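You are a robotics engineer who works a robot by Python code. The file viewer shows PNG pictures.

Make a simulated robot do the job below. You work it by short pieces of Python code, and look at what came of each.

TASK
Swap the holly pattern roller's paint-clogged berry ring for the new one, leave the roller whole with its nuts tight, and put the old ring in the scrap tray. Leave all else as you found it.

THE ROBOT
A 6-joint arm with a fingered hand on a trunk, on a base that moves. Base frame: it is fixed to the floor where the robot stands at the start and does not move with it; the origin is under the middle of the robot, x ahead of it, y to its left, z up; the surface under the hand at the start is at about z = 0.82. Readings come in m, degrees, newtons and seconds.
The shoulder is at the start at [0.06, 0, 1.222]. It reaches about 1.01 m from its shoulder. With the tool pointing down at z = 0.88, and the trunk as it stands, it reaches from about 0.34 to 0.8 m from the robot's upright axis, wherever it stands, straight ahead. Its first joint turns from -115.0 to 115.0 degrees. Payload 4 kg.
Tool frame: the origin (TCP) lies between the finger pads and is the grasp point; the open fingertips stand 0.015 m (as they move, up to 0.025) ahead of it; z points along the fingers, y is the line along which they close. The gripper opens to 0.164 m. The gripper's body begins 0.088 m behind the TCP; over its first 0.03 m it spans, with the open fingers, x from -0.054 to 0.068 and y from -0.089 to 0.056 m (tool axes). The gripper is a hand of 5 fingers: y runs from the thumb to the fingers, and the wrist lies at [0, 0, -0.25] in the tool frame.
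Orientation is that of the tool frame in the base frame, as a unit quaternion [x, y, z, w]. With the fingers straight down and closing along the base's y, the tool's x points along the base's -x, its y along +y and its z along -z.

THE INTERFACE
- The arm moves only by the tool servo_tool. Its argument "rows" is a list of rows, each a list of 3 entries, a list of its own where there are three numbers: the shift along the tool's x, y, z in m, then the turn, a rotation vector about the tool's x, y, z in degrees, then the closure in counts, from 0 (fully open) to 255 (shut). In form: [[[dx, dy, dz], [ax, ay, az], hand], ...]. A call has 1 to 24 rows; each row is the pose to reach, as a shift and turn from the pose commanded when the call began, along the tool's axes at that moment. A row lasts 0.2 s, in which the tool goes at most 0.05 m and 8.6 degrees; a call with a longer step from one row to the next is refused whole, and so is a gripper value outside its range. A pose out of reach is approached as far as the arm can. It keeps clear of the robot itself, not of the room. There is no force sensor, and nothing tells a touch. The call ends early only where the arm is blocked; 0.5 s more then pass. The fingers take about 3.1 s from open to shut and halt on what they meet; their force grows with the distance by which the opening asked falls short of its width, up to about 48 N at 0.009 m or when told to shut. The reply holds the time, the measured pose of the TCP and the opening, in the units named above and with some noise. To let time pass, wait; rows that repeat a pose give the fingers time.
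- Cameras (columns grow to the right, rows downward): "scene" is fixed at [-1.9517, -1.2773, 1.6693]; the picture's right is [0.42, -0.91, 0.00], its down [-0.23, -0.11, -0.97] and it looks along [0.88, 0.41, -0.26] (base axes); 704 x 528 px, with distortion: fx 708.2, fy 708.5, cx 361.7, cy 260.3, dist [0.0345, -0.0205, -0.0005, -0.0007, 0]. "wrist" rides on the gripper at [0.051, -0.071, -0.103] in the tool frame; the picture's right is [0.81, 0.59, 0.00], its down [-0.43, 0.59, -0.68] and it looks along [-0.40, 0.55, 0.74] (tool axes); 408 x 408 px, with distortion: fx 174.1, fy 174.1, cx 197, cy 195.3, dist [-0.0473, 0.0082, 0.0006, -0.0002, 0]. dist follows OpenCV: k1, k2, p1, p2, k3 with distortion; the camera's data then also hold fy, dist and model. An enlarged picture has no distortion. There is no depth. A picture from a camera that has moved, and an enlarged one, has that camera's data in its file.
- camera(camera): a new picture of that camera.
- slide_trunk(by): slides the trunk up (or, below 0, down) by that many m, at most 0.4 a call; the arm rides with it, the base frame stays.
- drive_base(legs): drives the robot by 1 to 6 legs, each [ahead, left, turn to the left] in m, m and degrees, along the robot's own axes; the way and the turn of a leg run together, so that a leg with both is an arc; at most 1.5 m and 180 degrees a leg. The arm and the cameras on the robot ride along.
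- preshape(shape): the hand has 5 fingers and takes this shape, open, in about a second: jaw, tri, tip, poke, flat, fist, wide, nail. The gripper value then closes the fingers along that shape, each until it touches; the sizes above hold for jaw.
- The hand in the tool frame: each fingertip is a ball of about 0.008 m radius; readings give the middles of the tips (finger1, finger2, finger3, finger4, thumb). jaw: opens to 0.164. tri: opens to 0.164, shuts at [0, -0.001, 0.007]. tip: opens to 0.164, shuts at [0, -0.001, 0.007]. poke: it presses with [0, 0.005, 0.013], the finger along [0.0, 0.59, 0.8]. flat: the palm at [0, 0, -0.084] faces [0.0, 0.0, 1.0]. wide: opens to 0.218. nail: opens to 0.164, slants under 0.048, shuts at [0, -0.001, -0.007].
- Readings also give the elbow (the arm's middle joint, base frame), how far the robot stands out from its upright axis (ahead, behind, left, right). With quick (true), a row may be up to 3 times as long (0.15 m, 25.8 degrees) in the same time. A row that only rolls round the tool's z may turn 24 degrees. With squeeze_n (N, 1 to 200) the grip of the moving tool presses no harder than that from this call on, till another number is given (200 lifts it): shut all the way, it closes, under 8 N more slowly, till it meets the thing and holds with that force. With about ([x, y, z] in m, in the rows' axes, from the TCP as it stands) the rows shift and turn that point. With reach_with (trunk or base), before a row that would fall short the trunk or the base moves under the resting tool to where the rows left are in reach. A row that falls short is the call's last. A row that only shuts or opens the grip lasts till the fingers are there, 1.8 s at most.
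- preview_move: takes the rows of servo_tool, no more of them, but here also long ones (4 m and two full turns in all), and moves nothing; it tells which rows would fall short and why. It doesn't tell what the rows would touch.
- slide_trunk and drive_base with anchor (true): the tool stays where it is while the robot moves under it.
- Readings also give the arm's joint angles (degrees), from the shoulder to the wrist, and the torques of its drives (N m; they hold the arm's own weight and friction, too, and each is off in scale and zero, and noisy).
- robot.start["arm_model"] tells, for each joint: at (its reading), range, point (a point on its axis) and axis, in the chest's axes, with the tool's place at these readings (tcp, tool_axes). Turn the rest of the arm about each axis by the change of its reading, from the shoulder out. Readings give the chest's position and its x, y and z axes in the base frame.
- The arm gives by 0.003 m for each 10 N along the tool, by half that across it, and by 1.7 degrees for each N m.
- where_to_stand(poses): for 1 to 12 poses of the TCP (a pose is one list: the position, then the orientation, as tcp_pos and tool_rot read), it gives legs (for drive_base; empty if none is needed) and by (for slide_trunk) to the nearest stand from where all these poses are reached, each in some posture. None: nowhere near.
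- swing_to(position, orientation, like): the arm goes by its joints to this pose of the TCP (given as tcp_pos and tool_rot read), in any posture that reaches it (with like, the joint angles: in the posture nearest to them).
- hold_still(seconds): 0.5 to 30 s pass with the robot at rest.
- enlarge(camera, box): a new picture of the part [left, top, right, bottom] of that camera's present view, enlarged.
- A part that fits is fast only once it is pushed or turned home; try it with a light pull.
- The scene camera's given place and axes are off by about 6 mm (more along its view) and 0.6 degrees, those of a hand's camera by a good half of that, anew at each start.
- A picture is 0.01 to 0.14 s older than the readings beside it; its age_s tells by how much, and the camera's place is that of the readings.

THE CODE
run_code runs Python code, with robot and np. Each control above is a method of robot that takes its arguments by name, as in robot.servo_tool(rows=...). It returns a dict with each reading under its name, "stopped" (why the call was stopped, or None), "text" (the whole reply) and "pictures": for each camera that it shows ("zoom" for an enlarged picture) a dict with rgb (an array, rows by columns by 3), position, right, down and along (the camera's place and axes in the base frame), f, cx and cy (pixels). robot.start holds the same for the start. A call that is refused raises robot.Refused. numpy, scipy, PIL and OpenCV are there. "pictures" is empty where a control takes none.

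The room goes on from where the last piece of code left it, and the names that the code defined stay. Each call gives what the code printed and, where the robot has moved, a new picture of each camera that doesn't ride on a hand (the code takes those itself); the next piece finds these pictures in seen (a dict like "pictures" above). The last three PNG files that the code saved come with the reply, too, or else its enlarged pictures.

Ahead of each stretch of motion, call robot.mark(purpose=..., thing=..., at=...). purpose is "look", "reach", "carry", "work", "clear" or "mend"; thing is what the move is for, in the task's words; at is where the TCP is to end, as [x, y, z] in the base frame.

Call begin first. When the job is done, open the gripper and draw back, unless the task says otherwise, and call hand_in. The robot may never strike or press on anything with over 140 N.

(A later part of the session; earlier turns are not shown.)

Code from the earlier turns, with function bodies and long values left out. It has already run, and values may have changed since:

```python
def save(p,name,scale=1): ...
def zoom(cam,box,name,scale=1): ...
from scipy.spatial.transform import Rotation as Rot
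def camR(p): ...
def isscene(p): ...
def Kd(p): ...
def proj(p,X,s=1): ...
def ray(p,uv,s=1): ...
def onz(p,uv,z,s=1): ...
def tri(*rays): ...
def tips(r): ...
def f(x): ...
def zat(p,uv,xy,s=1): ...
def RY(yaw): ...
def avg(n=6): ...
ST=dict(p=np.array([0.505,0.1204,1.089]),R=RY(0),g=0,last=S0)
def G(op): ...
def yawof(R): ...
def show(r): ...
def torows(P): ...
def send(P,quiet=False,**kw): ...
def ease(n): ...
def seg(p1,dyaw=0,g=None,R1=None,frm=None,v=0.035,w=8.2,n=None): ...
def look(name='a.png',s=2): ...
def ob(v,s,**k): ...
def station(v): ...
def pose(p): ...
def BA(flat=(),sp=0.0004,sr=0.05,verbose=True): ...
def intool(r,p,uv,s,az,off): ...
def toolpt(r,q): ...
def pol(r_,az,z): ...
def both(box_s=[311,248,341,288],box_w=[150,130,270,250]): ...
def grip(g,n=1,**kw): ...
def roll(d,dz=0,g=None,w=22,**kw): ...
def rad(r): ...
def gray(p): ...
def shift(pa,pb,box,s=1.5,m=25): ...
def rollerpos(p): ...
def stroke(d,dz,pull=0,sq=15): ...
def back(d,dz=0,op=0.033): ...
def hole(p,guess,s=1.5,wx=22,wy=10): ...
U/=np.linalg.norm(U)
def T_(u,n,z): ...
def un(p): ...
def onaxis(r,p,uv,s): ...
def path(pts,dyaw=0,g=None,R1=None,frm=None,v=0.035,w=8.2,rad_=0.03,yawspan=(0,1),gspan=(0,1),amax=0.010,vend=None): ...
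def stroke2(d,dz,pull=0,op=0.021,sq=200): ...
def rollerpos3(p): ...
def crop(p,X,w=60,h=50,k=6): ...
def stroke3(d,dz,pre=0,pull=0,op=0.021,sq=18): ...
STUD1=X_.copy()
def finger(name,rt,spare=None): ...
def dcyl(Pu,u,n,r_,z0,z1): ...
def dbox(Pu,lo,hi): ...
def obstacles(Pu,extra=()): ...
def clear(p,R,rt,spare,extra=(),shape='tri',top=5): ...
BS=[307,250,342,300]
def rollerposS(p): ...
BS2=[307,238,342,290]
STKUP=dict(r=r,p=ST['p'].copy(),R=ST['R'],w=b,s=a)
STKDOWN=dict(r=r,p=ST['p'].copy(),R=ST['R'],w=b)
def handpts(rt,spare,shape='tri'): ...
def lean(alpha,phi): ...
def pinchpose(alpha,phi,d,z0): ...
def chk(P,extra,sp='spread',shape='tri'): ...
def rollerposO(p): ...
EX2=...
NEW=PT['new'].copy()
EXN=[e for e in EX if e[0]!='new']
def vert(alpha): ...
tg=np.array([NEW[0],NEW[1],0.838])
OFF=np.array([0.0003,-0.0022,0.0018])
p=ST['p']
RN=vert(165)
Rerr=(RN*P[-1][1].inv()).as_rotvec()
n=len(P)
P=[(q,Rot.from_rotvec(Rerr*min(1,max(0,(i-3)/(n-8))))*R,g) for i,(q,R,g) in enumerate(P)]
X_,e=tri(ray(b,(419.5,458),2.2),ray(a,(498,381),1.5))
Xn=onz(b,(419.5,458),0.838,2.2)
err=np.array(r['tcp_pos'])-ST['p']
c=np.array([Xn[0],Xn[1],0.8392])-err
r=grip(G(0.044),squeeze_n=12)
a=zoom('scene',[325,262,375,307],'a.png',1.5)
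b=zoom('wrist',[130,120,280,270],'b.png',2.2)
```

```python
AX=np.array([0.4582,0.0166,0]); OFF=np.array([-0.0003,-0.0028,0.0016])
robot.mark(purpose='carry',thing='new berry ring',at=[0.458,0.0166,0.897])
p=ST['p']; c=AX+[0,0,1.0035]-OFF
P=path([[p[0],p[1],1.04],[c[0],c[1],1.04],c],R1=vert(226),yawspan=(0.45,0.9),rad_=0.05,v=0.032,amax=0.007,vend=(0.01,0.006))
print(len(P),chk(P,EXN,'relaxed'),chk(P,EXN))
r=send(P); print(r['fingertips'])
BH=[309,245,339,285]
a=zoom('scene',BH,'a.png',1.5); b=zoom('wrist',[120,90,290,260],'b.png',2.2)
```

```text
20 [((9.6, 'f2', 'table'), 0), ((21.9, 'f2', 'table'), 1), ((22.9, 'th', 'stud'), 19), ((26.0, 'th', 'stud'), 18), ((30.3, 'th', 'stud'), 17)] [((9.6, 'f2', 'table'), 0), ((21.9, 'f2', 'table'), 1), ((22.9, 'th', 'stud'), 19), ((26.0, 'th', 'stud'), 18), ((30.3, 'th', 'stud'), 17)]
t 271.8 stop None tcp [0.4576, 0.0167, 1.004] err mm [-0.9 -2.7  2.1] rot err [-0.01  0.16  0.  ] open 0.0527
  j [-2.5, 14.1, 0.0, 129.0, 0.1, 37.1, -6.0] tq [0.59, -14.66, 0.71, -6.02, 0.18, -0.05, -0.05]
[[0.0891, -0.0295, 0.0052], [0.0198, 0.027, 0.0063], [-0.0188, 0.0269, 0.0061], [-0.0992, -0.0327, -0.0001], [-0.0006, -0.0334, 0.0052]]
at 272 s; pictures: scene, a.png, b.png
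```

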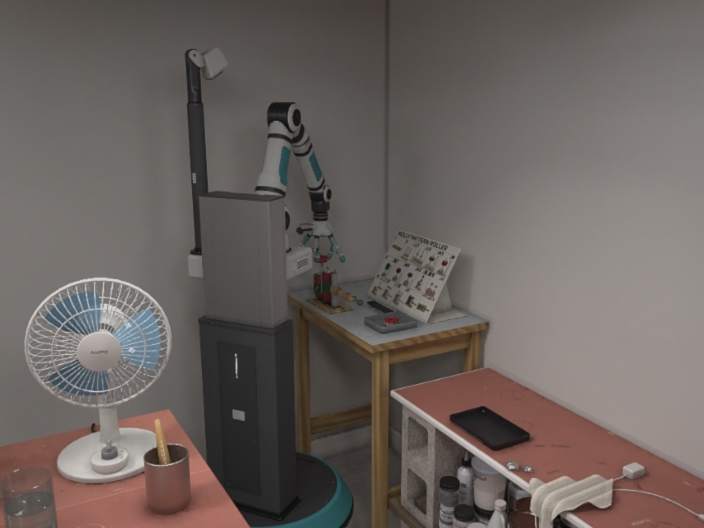

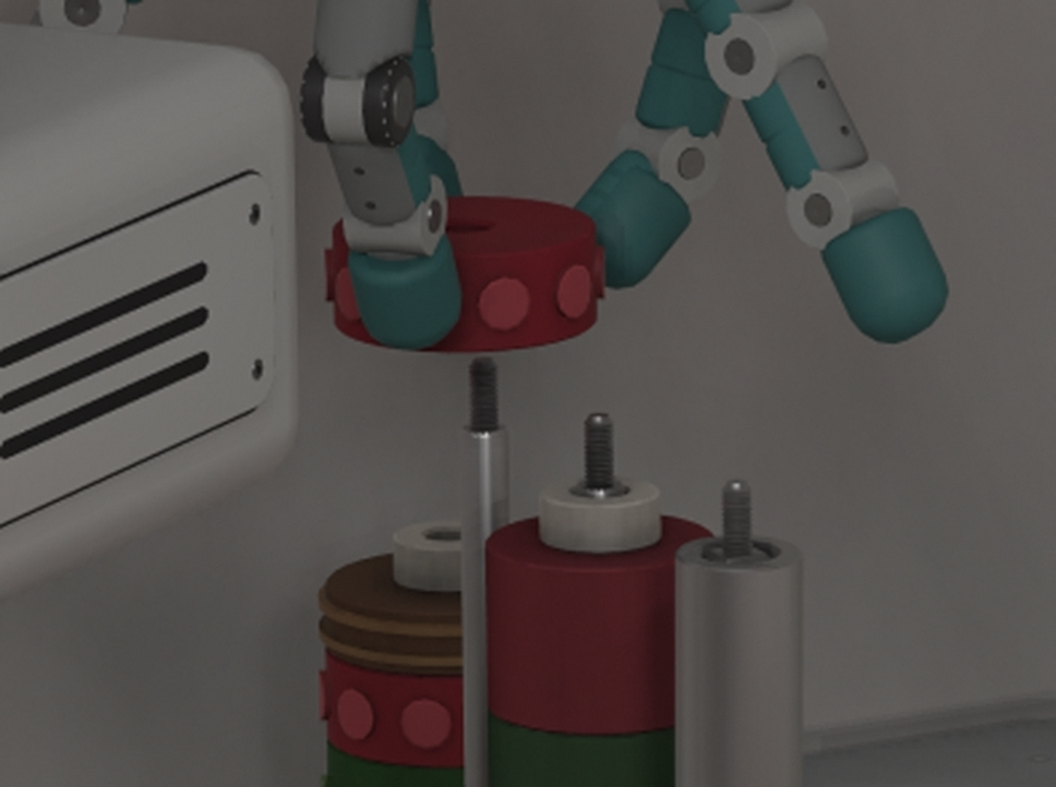

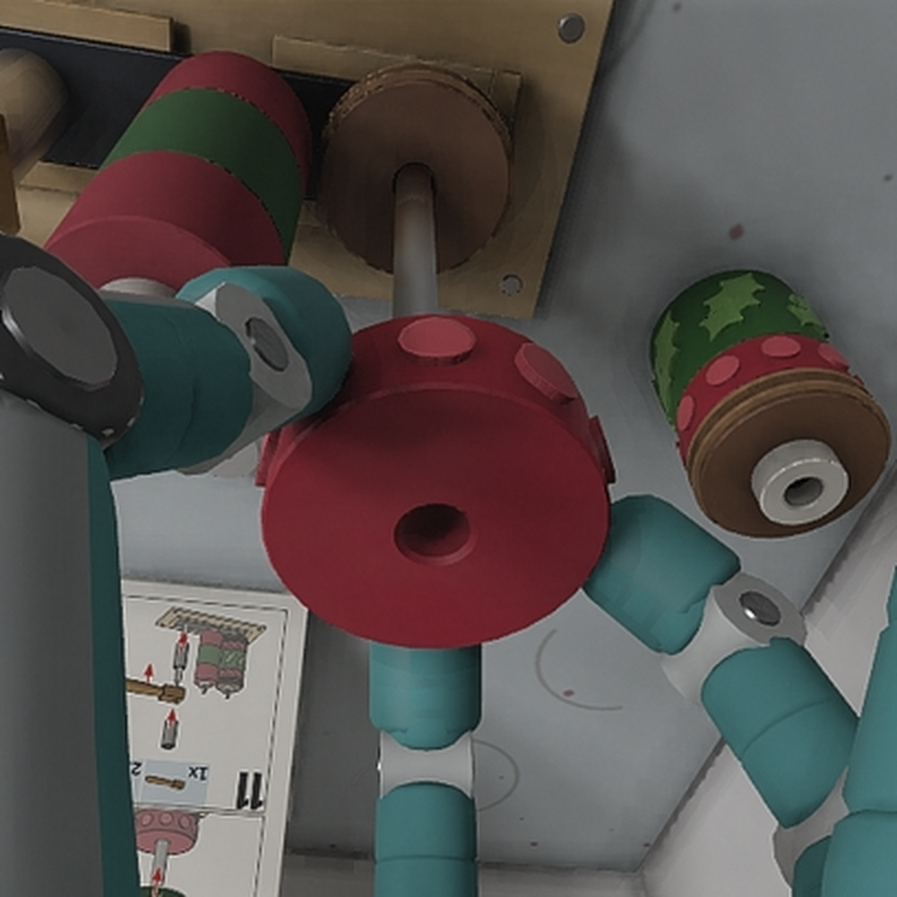

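```python
def vline(*obs):
    """xy of a vertical line from one image point in each of several views"""
    A=[];B=[]
    for p_,uv,s in obs:
        c_,v=ray(p_,uv,s); n_=np.array([v[1],-v[0]]); n_/=np.linalg.norm(n_); A.append(n_); B.append(n_@c_[:2])
    return np.linalg.lstsq(np.array(A),np.array(B),rcond=None)[0]
ringc,e=tri(ray(b,(433,534),2.2),ray(a,(465.5,226),1.5)); rod=vline((b,(415.5,305),2.2),(a,(484,360),1.5))
print(ringc,e,vline((b,(433,534),2.2),(a,(465.5,226),1.5)),rod,'tcp',r['tcp_pos'],'stud earlier',STUD1)
print('predicted stud',proj(a,[0.4578,0.0165,0.977],1.5),'tcp',proj(a,r['tcp_pos'],1.5),proj(b,r['tcp_pos'],2.2))
```

```text
[0.4579 0.0196 1.0047] [0.0005, 0.0005] [0.4573 0.0197] [0.4586 0.0166] tcp [0.4576, 0.0167, 1.004] stud earlier [0.4568 0.0158 0.977 ]
predicted stud [[482.5882 359.8527]] tcp [[479.4255 229.6825]] [[415.9981 533.5019]]
at 272 s; pictures: none, as the robot has not moved
```

```python
d=np.array([0.0013,-0.0031,0]); p=ST['p']
P=[(p+d*0.6+[0,0,-0.0005],ST['R'],ST['g']),(p+d+[0,0,-0.002],ST['R'],ST['g'])]+[(p+d+[0,0,z],ST['R'],ST['g']) for z in (-0.006,-0.011,-0.016)]
r=send(P); print(r['fingertips'])
a=zoom('scene',BH,'a.png',1.5); b=zoom('wrist',[120,90,290,260],'b.png',2.2)
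```

```text
t 273.2 stop None tcp [0.4608, 0.0158, 0.9883] err mm [ 1.  -0.5  2.4] rot err [-0.01  0.16  0.08] open 0.0527
  j [-2.0, 16.6, 0.0, 128.7, 0.0, 34.8, -6.5] tq [0.4, -14.01, 0.86, -5.65, 0.24, -0.07, -0.09]
[[0.0891, -0.0295, 0.0052], [0.0198, 0.027, 0.0063], [-0.0188, 0.0269, 0.0061], [-0.0992, -0.0327, -0.0001], [-0.0006, -0.0334, 0.0052]]
at 273 s; pictures: scene, a.png, b.png
```

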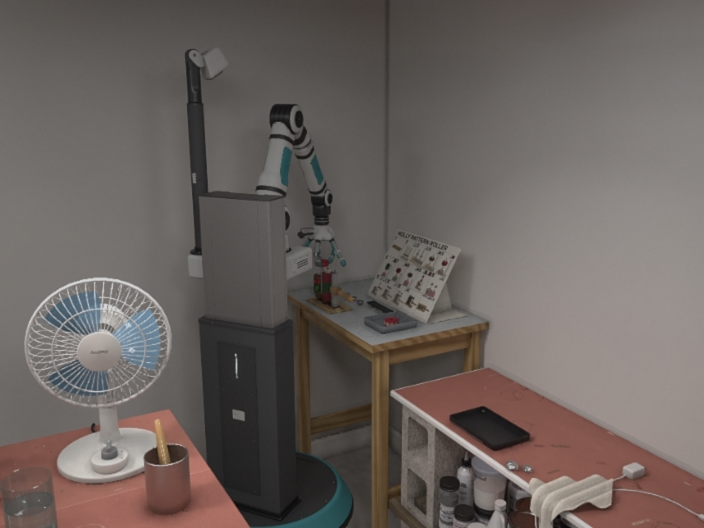

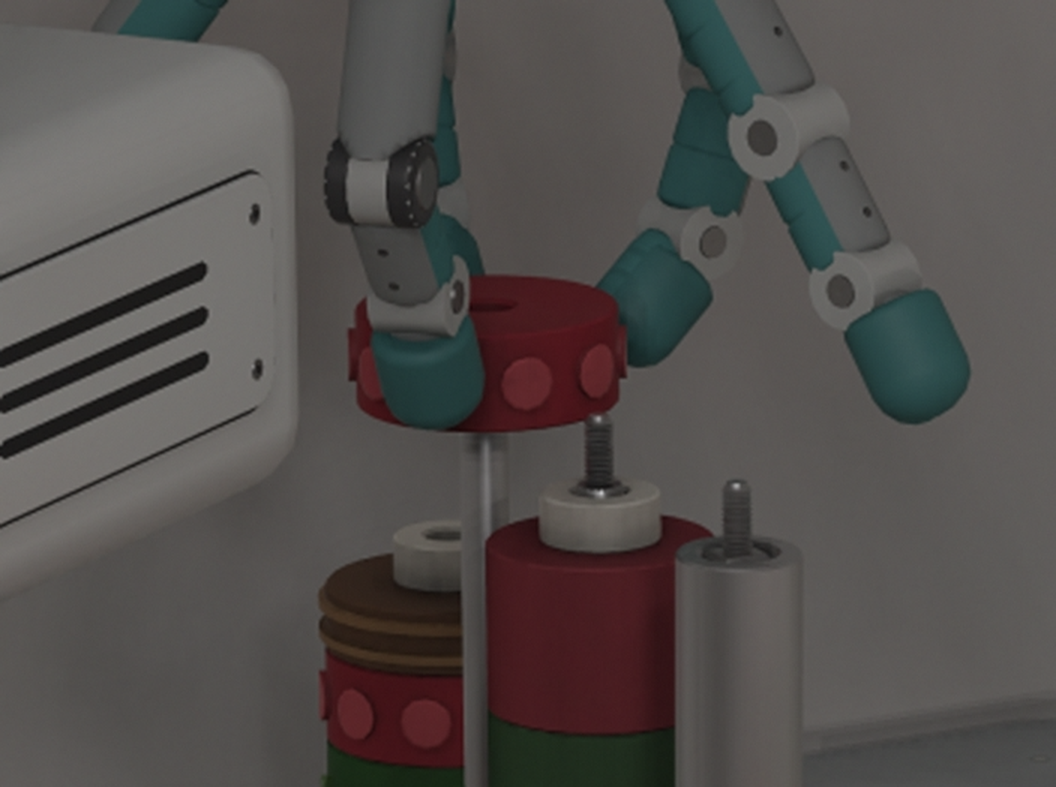

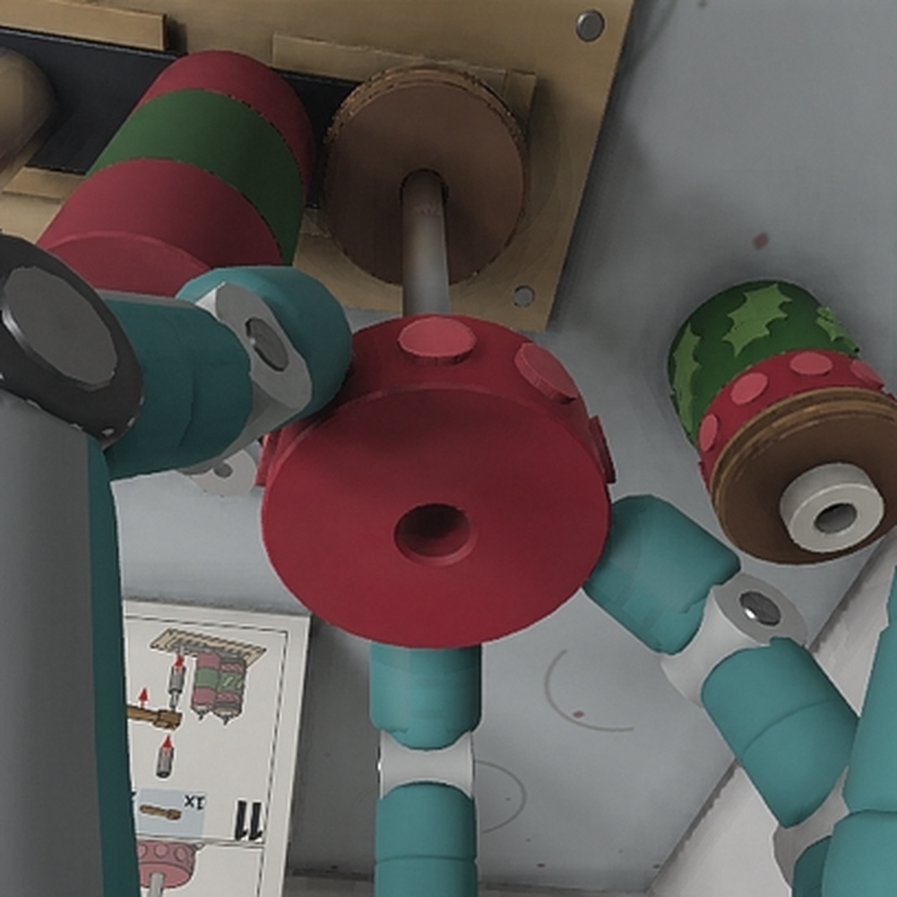

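```python
p=ST['p']; c=np.array([p[0]-0.0008,p[1]+0.0002,0.8945])
print(clear(c+OFF,ST['R'],0.033,'relaxed',EXN),clear(c+OFF,ST['R'],0.044,'spread',EXN))
P=[(np.array([c[0],c[1],p[2]-z]),ST['R'],ST['g']) for z in (0.003,0.007,0.012,0.018)]
P+=seg(c,frm=P[-1],v=0.015)
r=send(P); print(r['fingertips'])
a=zoom('scene',BS,'a.png',1.5); b=zoom('wrist',[120,110,290,280],'b.png',2.2); print(rollerposS(a))
```

```text
[(-0.6, 'f4', 'ink'), (1.7, 'th', 'ink'), (5.6, 'f4', 'inksp'), (7.1, 'palm', 'inkrod'), (7.1, 'palm', 'stud')] [(2.5, 'th', 'ink'), (4.4, 'f4', 'ink'), (7.1, 'palm', 'inkrod'), (7.1, 'palm', 'stud'), (7.5, 'f4', 'inksp')]
t 275.6 stop None tcp [0.4592, 0.014, 0.8979] err mm [ 0.2 -2.5  3.4] rot err [-0.01  0.16  0.08] open 0.0534
  j [-1.8, 30.1, 0.0, 127.9, 0.2, 22.1, -6.8] tq [2.36, -16.28, 0.66, -3.25, 0.08, -0.06, -0.1]
[[0.0891, -0.0295, 0.0052], [0.0198, 0.027, 0.0063], [-0.0183, 0.0269, 0.0059], [-0.0992, -0.0327, -0.0001], [-0.0003, -0.0314, 0.0058]]
{'old': array([-4.51,  4.65,  0.09]), 'ink': array([-0.08,  0.25,  0.99]), 'post': array([-0.02,  0.14,  0.85])}
at 276 s; pictures: scene, a.png, b.png
```

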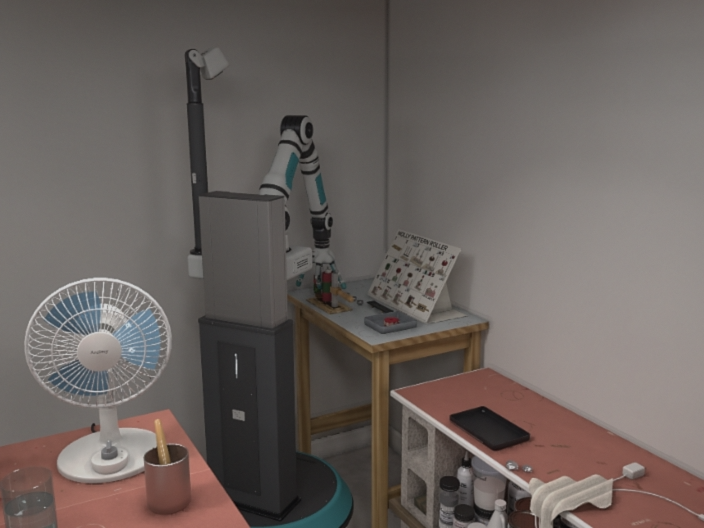

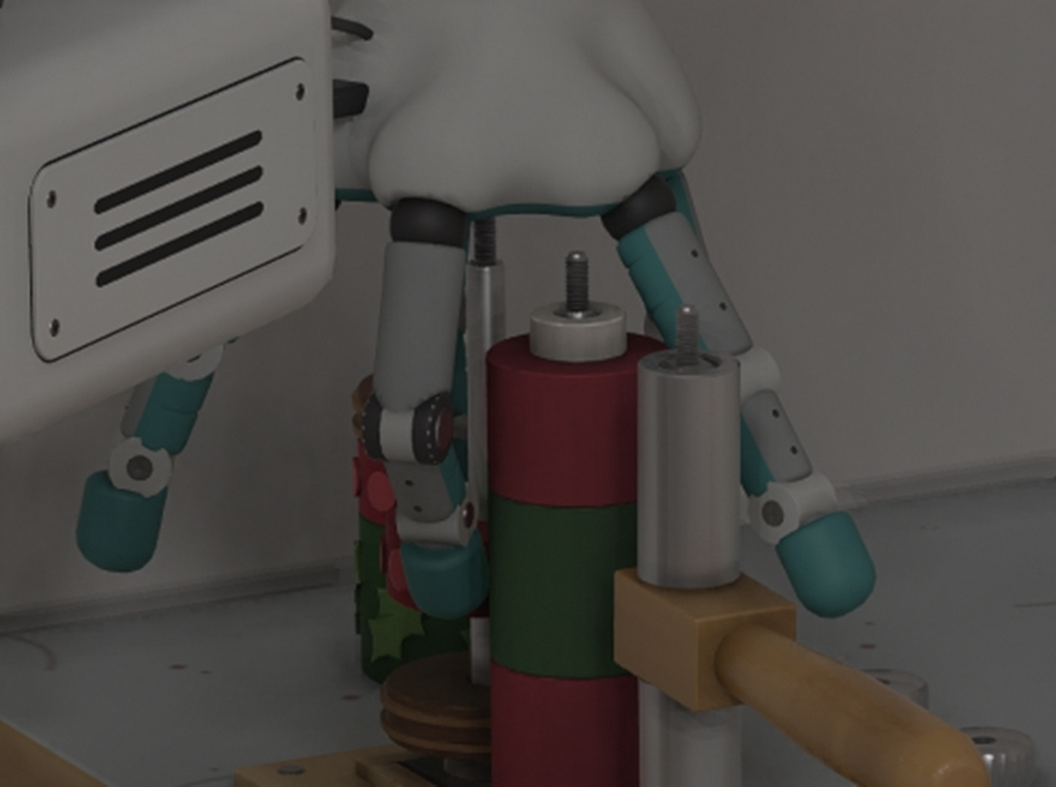

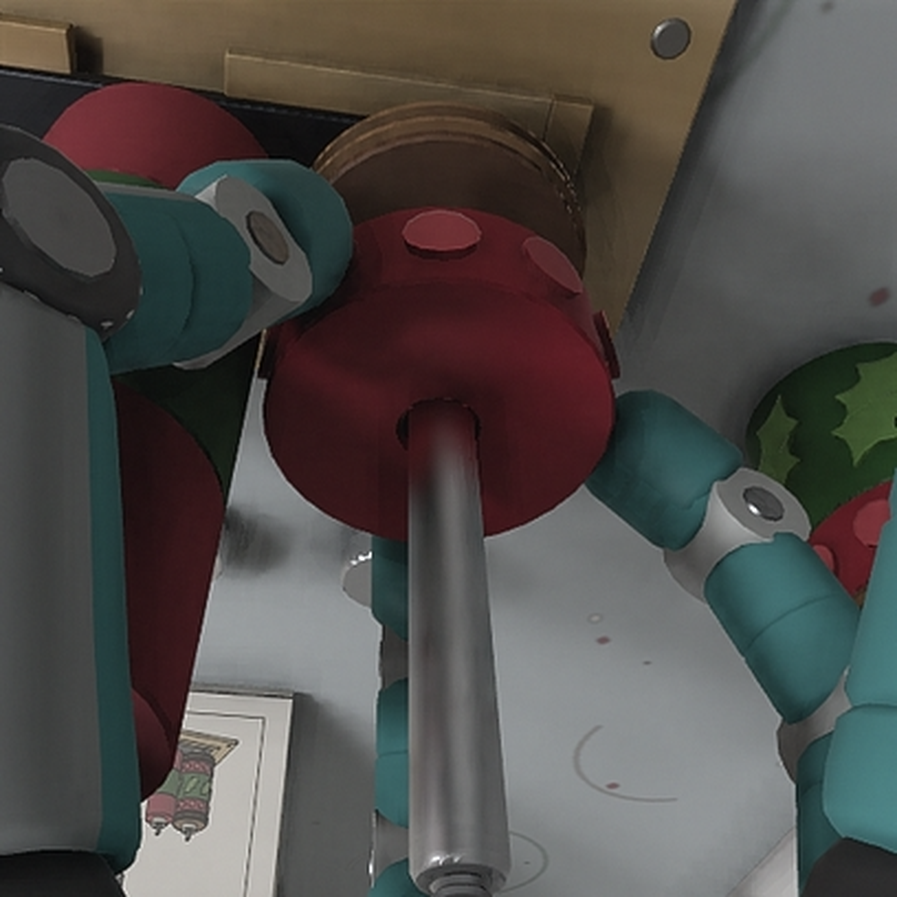

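```python
robot.mark(purpose='clear',thing='new berry ring',at=[0.459,0.015,0.898])
r=grip(G(0.070)); print(r['fingertips'])
a=zoom('scene',BS,'a.png',1.5); b=zoom('wrist',[120,110,290,280],'b.png',2.2); print(rollerposS(a))
```

```text
t 277.3 stop None tcp [0.459, 0.0139, 0.8974] err mm [ 0.  -2.6  2.9] rot err [-0.01  0.16  0.08] open 0.0707
  j [-1.9, 30.2, 0.0, 127.9, 0.1, 22.1, -6.7] tq [0.83, -16.75, 0.72, -3.91, 0.24, 0.0, -0.06]
[[0.1133, -0.0371, -0.0111], [0.0247, 0.0346, 0.0066], [-0.0247, 0.0339, 0.0064], [-0.1098, -0.0366, -0.0078], [-0.0006, -0.0422, 0.005]]
{'old': array([1.07, 0.09, 0.57]), 'ink': array([-0.04,  0.14,  0.99]), 'post': array([0.33, 0.11, 0.75])}
at 277 s; pictures: scene, a.png, b.png
```

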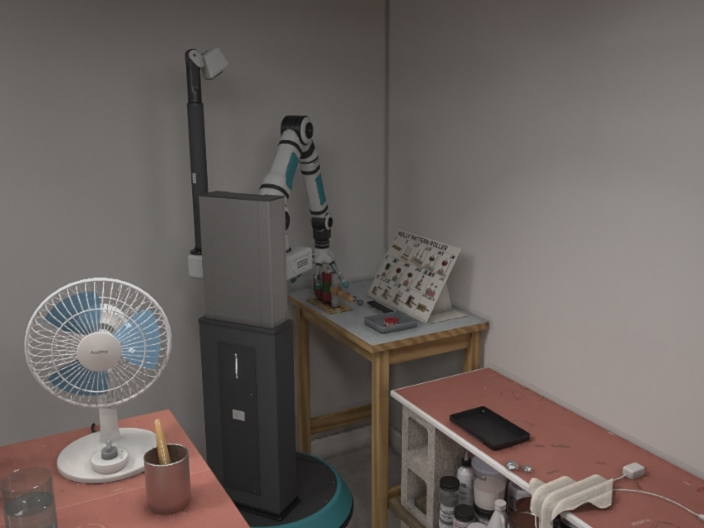

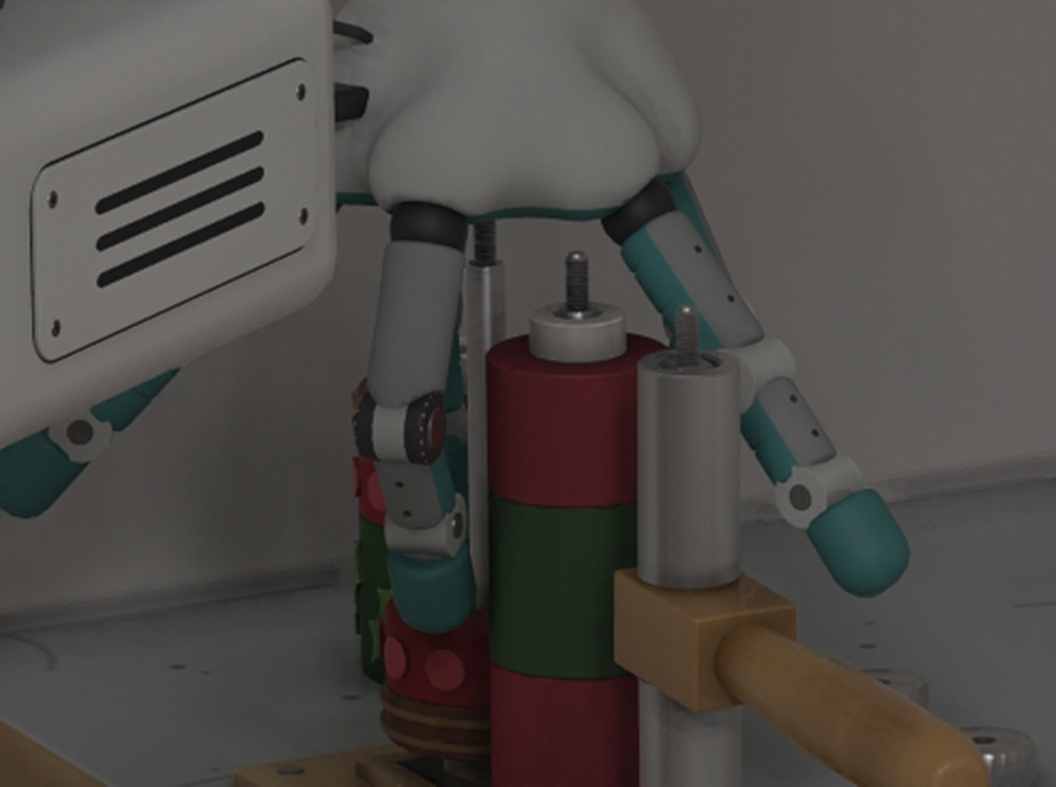

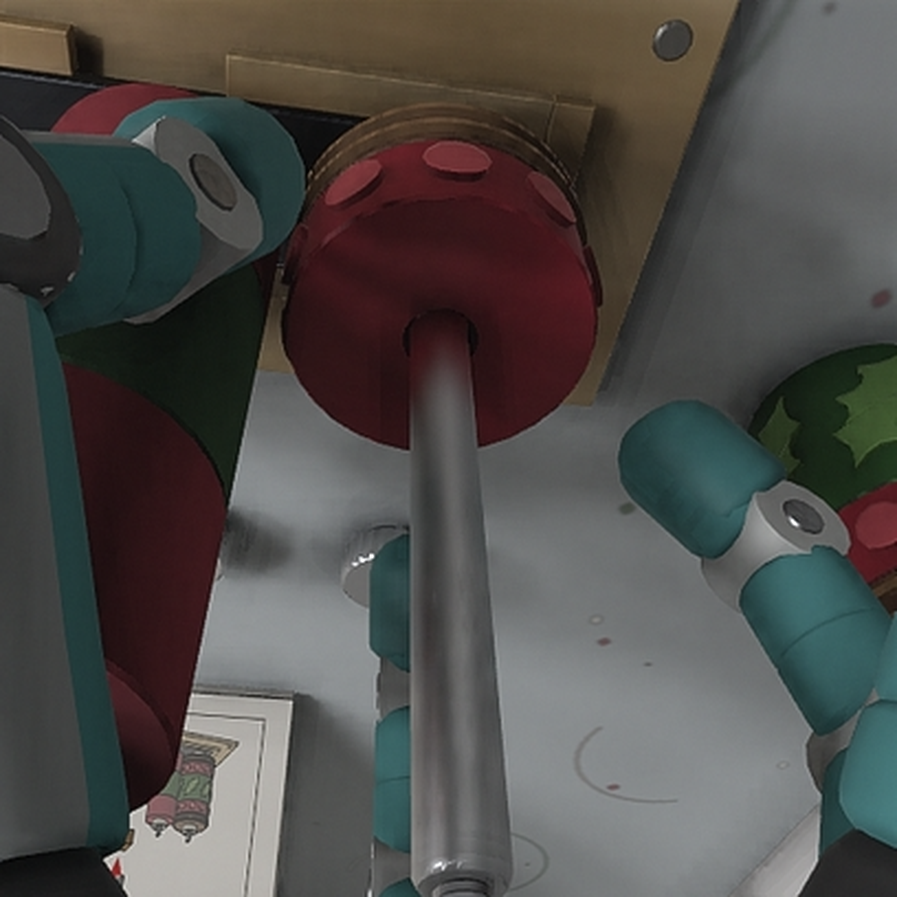

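```python
c=STKDOWN['p']; p=ST['p']
robot.mark(purpose='reach',thing='holly sleeve with the rings above it',at=[round(float(x),4) for x in STKDOWN['r']['tcp_pos']])
q=p+U*0.0015
P=path([[q[0],q[1],1.035],[c[0],c[1],1.02],c],R1=STKDOWN['R'],rad_=0.04,v=0.032,amax=0.008,vend=(0.05,0.018))
print(len(P),chk(P,EXN))
r=send(P); print(r['fingertips'])
b=zoom('wrist',[120,110,290,280],'b.png',2.2); save(STKDOWN['w'],'c.png',2.2)
```

```text
17 [((2.3, 'th', 'ink'), 0), ((2.4, 'th', 'ink'), 1), ((2.5, 'th', 'ink'), 2), ((4.9, 'f2', 'stack'), 13), ((4.9, 'f2', 'stack'), 14)]
t 281.4 stop None tcp [0.5681, 0.0849, 0.8583] err mm [-0.4 -2.3  0.8] rot err [-0.01  0.16  0.08] open 0.0706
  j [-9.4, 45.5, 0.0, 104.6, 0.1, 29.9, 0.9] tq [1.08, -21.44, 0.72, -5.14, 0.28, 0.09, -0.14]
[[0.1133, -0.0371, -0.0111], [0.0247, 0.0346, 0.0066], [-0.0247, 0.0339, 0.0064], [-0.1127, -0.0371, -0.0106], [-0.0006, -0.0422, 0.005]]
at 281 s; pictures: scene, b.png, c.png
```

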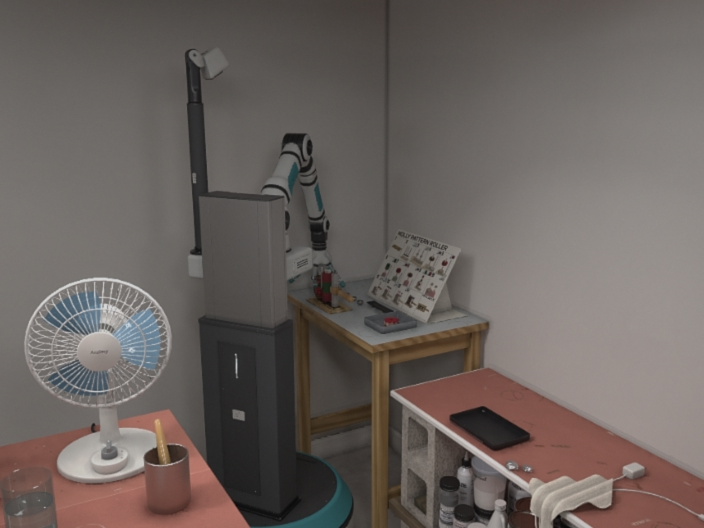

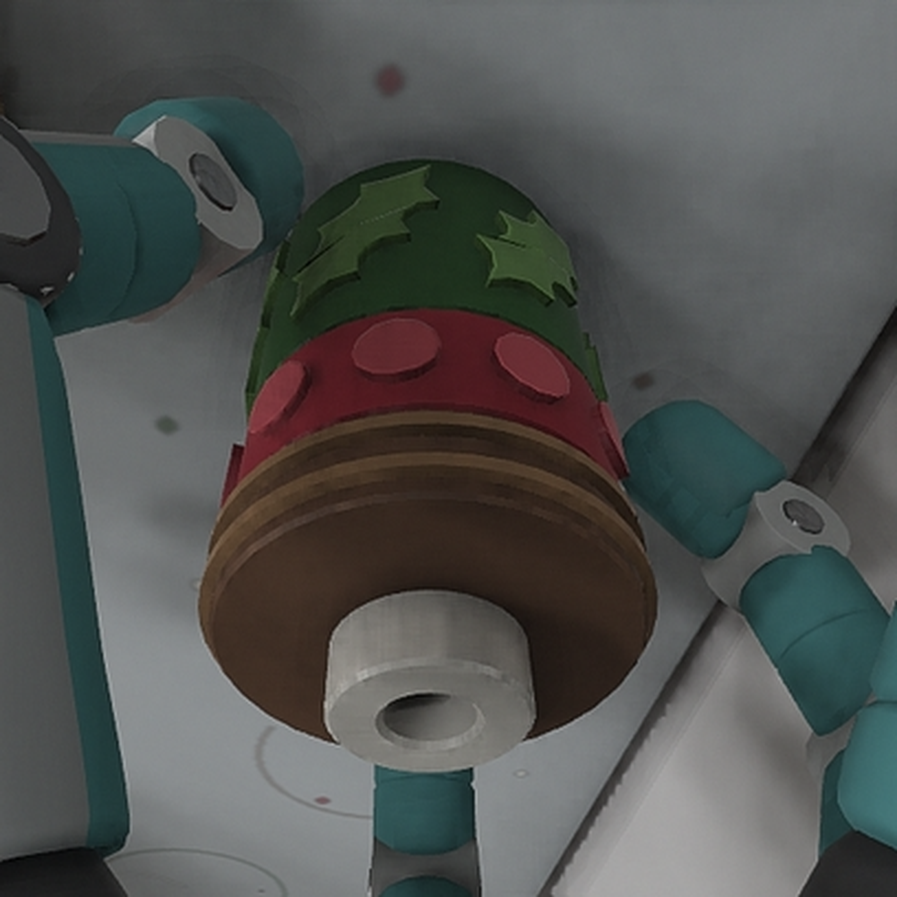

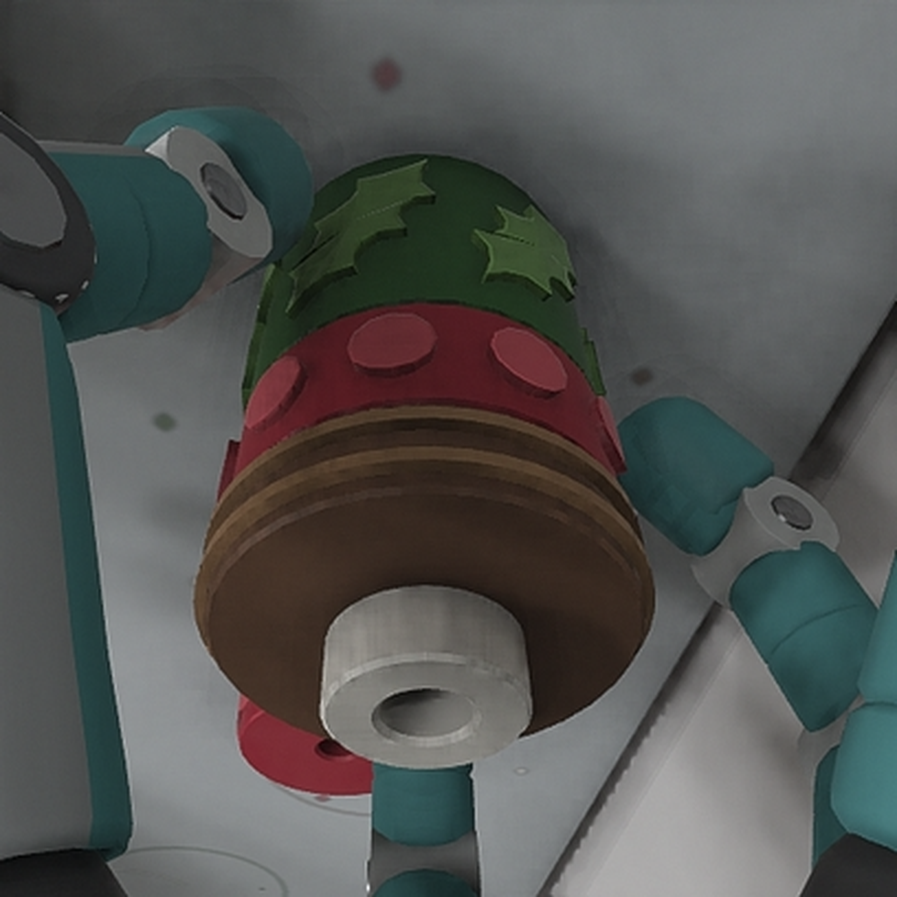

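```python
r=grip(G(0.044),squeeze_n=15); print(r['fingertips'])
robot.mark(purpose='carry',thing='holly sleeve with the rings above it',at=[0.458,0.0166,0.915])
p=ST['p']; c=STKUP['p']+[0,0,-0.002]
P=path([[p[0],p[1],1.045],[c[0],c[1],1.045],c],rad_=0.04,v=0.024,amax=0.005,vend=(0.01,0.005)); print(len(P),[np.round(un(q),3).tolist() for q,R,g in P[-9:]])
r=send(P); print(r['fingertips'])
a=zoom('scene',BS2,'a.png',1.5); b=zoom('wrist',[120,110,290,280],'b.png',2.2)
```

```text
t 282.9 stop None tcp [0.5682, 0.0847, 0.8579] err mm [-0.3 -2.5  0.4] rot err [-0.01  0.16  0.08] open 0.055
  j [-9.4, 45.5, 0.0, 104.6, 0.1, 29.9, 0.9] tq [0.81, -21.97, 0.63, -4.83, 0.26, 0.11, -0.09]
[[0.0998, -0.0333, -0.0002], [0.0187, 0.0258, 0.006], [-0.0198, 0.0271, 0.0056], [-0.0992, -0.0324, 0.0005], [-0.0005, -0.0325, 0.0048]]
19 [[0.09, 0.035, 1.045], [0.069, 0.027, 1.045], [0.047, 0.018, 1.045], [0.028, 0.01, 1.045], [0.014, 0.004, 1.043], [0.005, 0.0, 1.039], [0.003, -0.001, 1.033], [0.003, -0.001, 1.028], [0.003, -0.001, 1.024]]
t 287.1 stop None tcp [0.4588, 0.0162, 1.0256] err mm [-0.1 -2.6  1.6] rot err [-0.01  0.16  0.08] open 0.0545
  j [-2.1, 11.4, 0.0, 128.5, 0.1, 40.3, -6.4] tq [0.62, -13.68, 0.96, -7.06, 0.29, -0.09, -0.06]
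[[0.0972, -0.031, 0.0017], [0.0187, 0.0258, 0.006], [-0.0198, 0.0271, 0.0056], [-0.0888, -0.0293, 0.005], [-0.0005, -0.0325, 0.0048]]
at 287 s; pictures: scene, a.png, b.png
```

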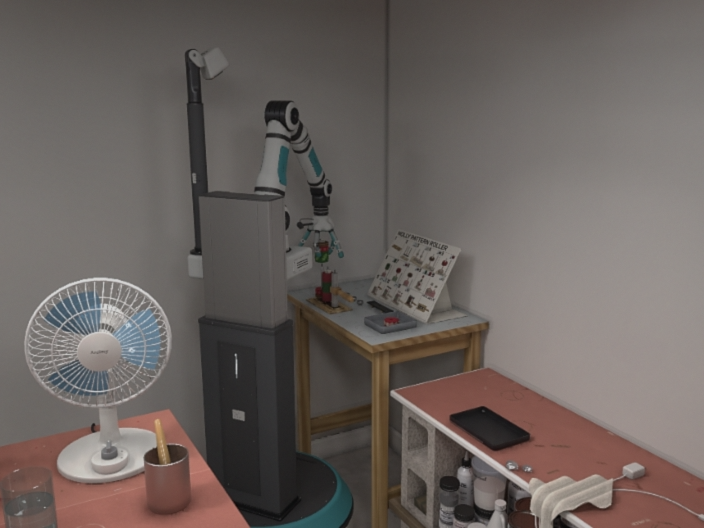

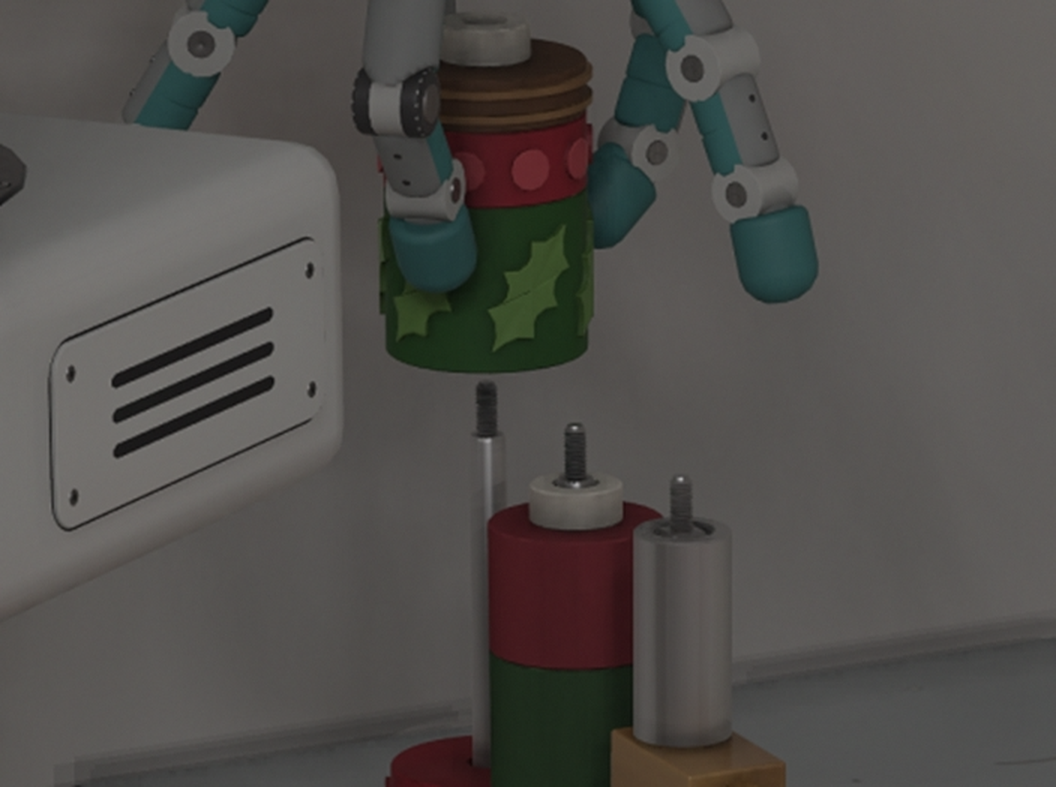

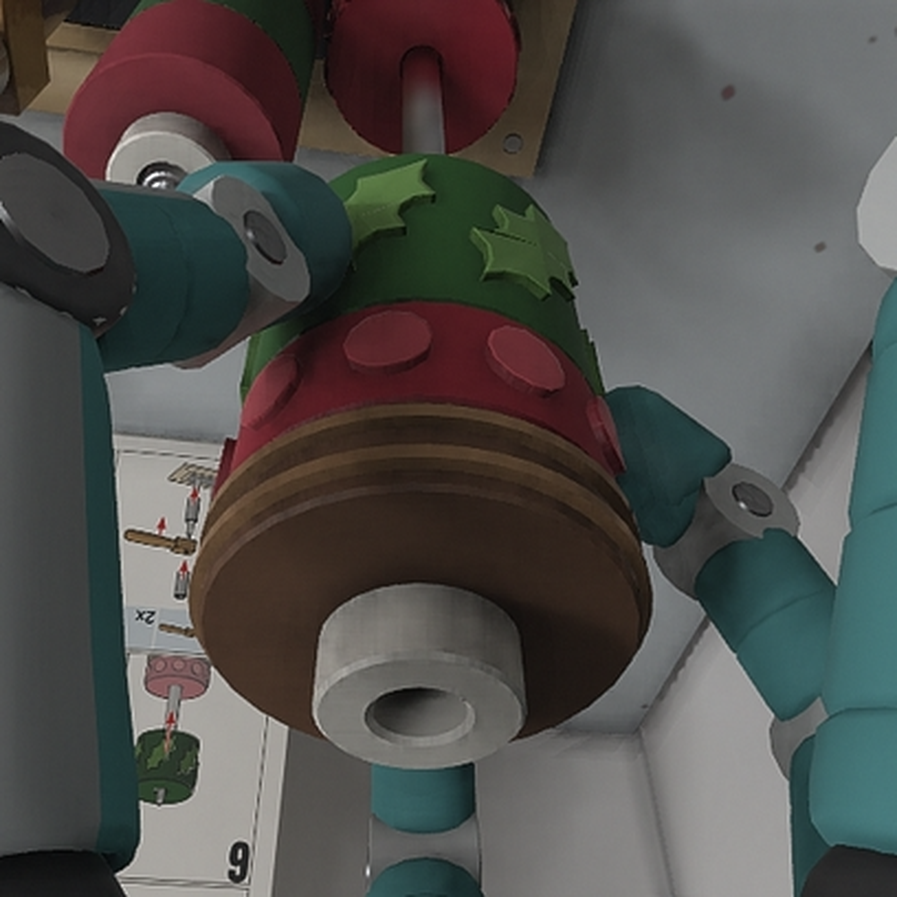

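```python
p=ST['p']
P=[(p+[0,0,-z],ST['R'],ST['g']) for z in (0.003,0.008,0.013,0.018,0.024,0.031,0.040,0.049,0.056)]
r=send(P); print(r['fingertips'])
a=zoom('scene',[307,245,342,295],'a.png',1.5); b=zoom('wrist',[120,110,290,280],'b.png',2.2)
```

```text
t 289.1 stop None tcp [0.4586, 0.0164, 0.9692] err mm [-0.3 -2.4  1.2] rot err [-0.01  0.16  0.08] open 0.0535
  j [-2.3, 18.9, 0.0, 129.1, 0.1, 32.1, -6.3] tq [1.35, -15.75, 0.83, -4.89, 0.2, 0.13, -0.13]
[[0.0978, -0.0319, 0.0029], [0.0187, 0.0258, 0.006], [-0.0198, 0.0271, 0.0056], [-0.0888, -0.0293, 0.005], [-0.0005, -0.0325, 0.0048]]
at 289 s; pictures: scene, a.png, b.png
```

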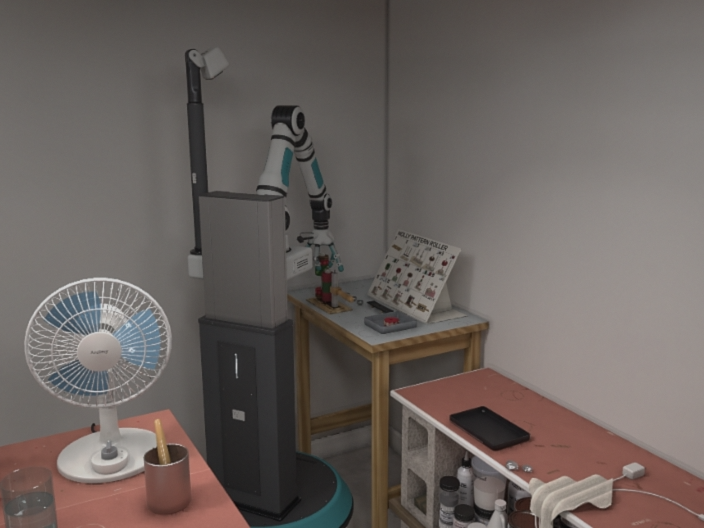

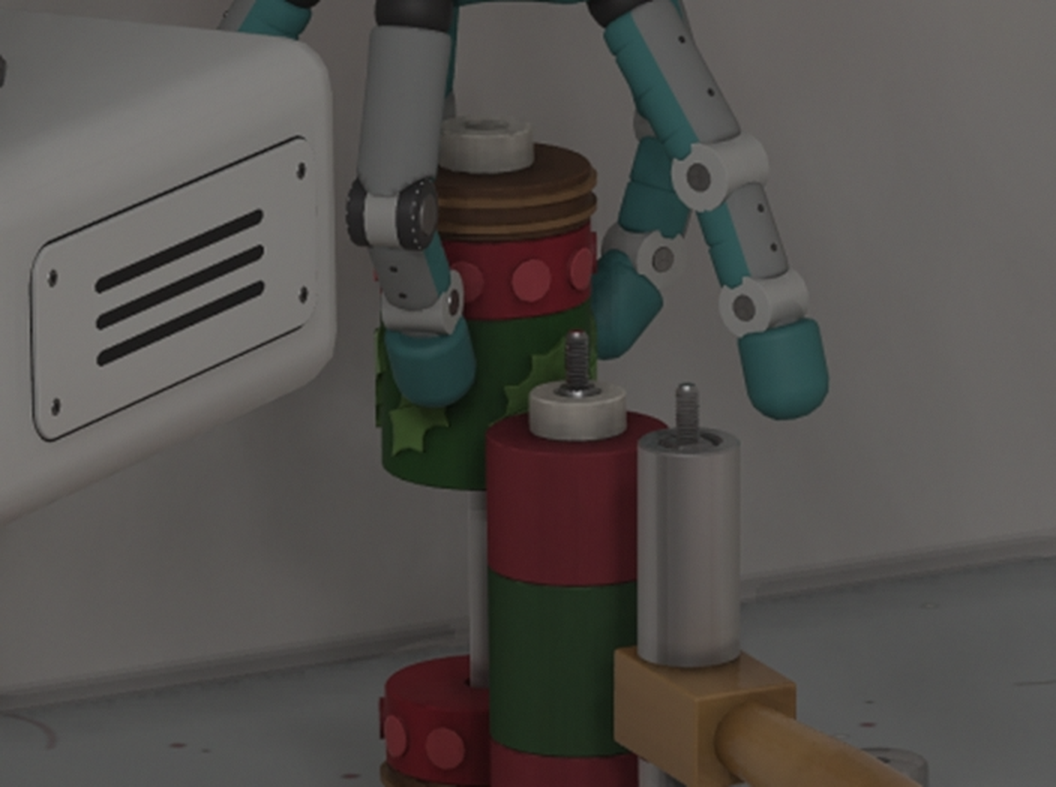

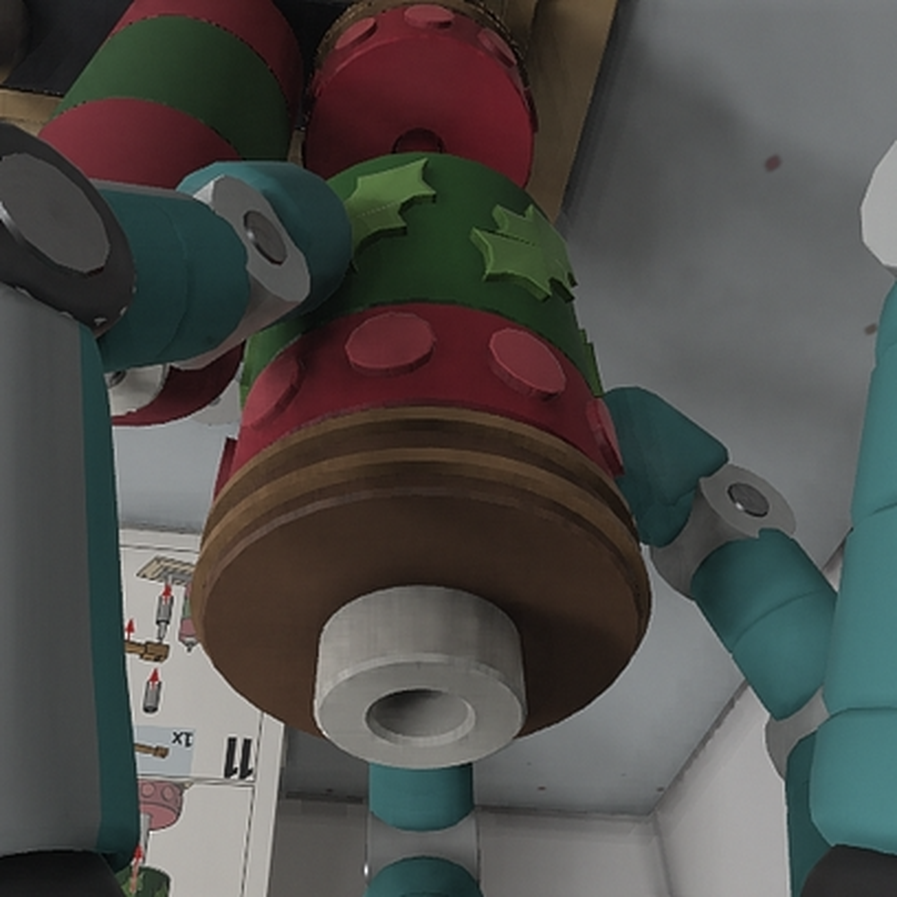

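```python
p=ST['p']; c=np.array([p[0],p[1],0.9120])
r=send(path([c],v=0.008,amax=0.003,vend=(0.006,0.003))); print(r['fingertips'])
a=zoom('scene',BS,'a.png',1.5); b=zoom('wrist',[120,110,290,280],'b.png',2.2); print(rollerposS(a))
```

```text
t 291.3 stop None tcp [0.4597, 0.0157, 0.9157] err mm [ 0.8 -3.1  3.7] rot err [-0.09  0.07  0.08] open 0.0481
  j [-2.3, 27.3, 0.0, 128.4, 0.1, 24.4, -6.3] tq [1.0, -15.18, 0.61, -2.73, 0.19, 0.25, -0.07]
[[0.0982, -0.0316, 0.0022], [0.0168, 0.0245, 0.0061], [-0.0177, 0.0241, 0.0056], [-0.0888, -0.0293, 0.005], [-0.0003, -0.029, 0.0045]]
{'old': array([0.85, 0.14, 0.71]), 'ink': array([-0.04,  0.07,  0.99]), 'post': array([-0.13,  0.2 ,  0.74])}
at 291 s; pictures: scene, a.png, b.png
```

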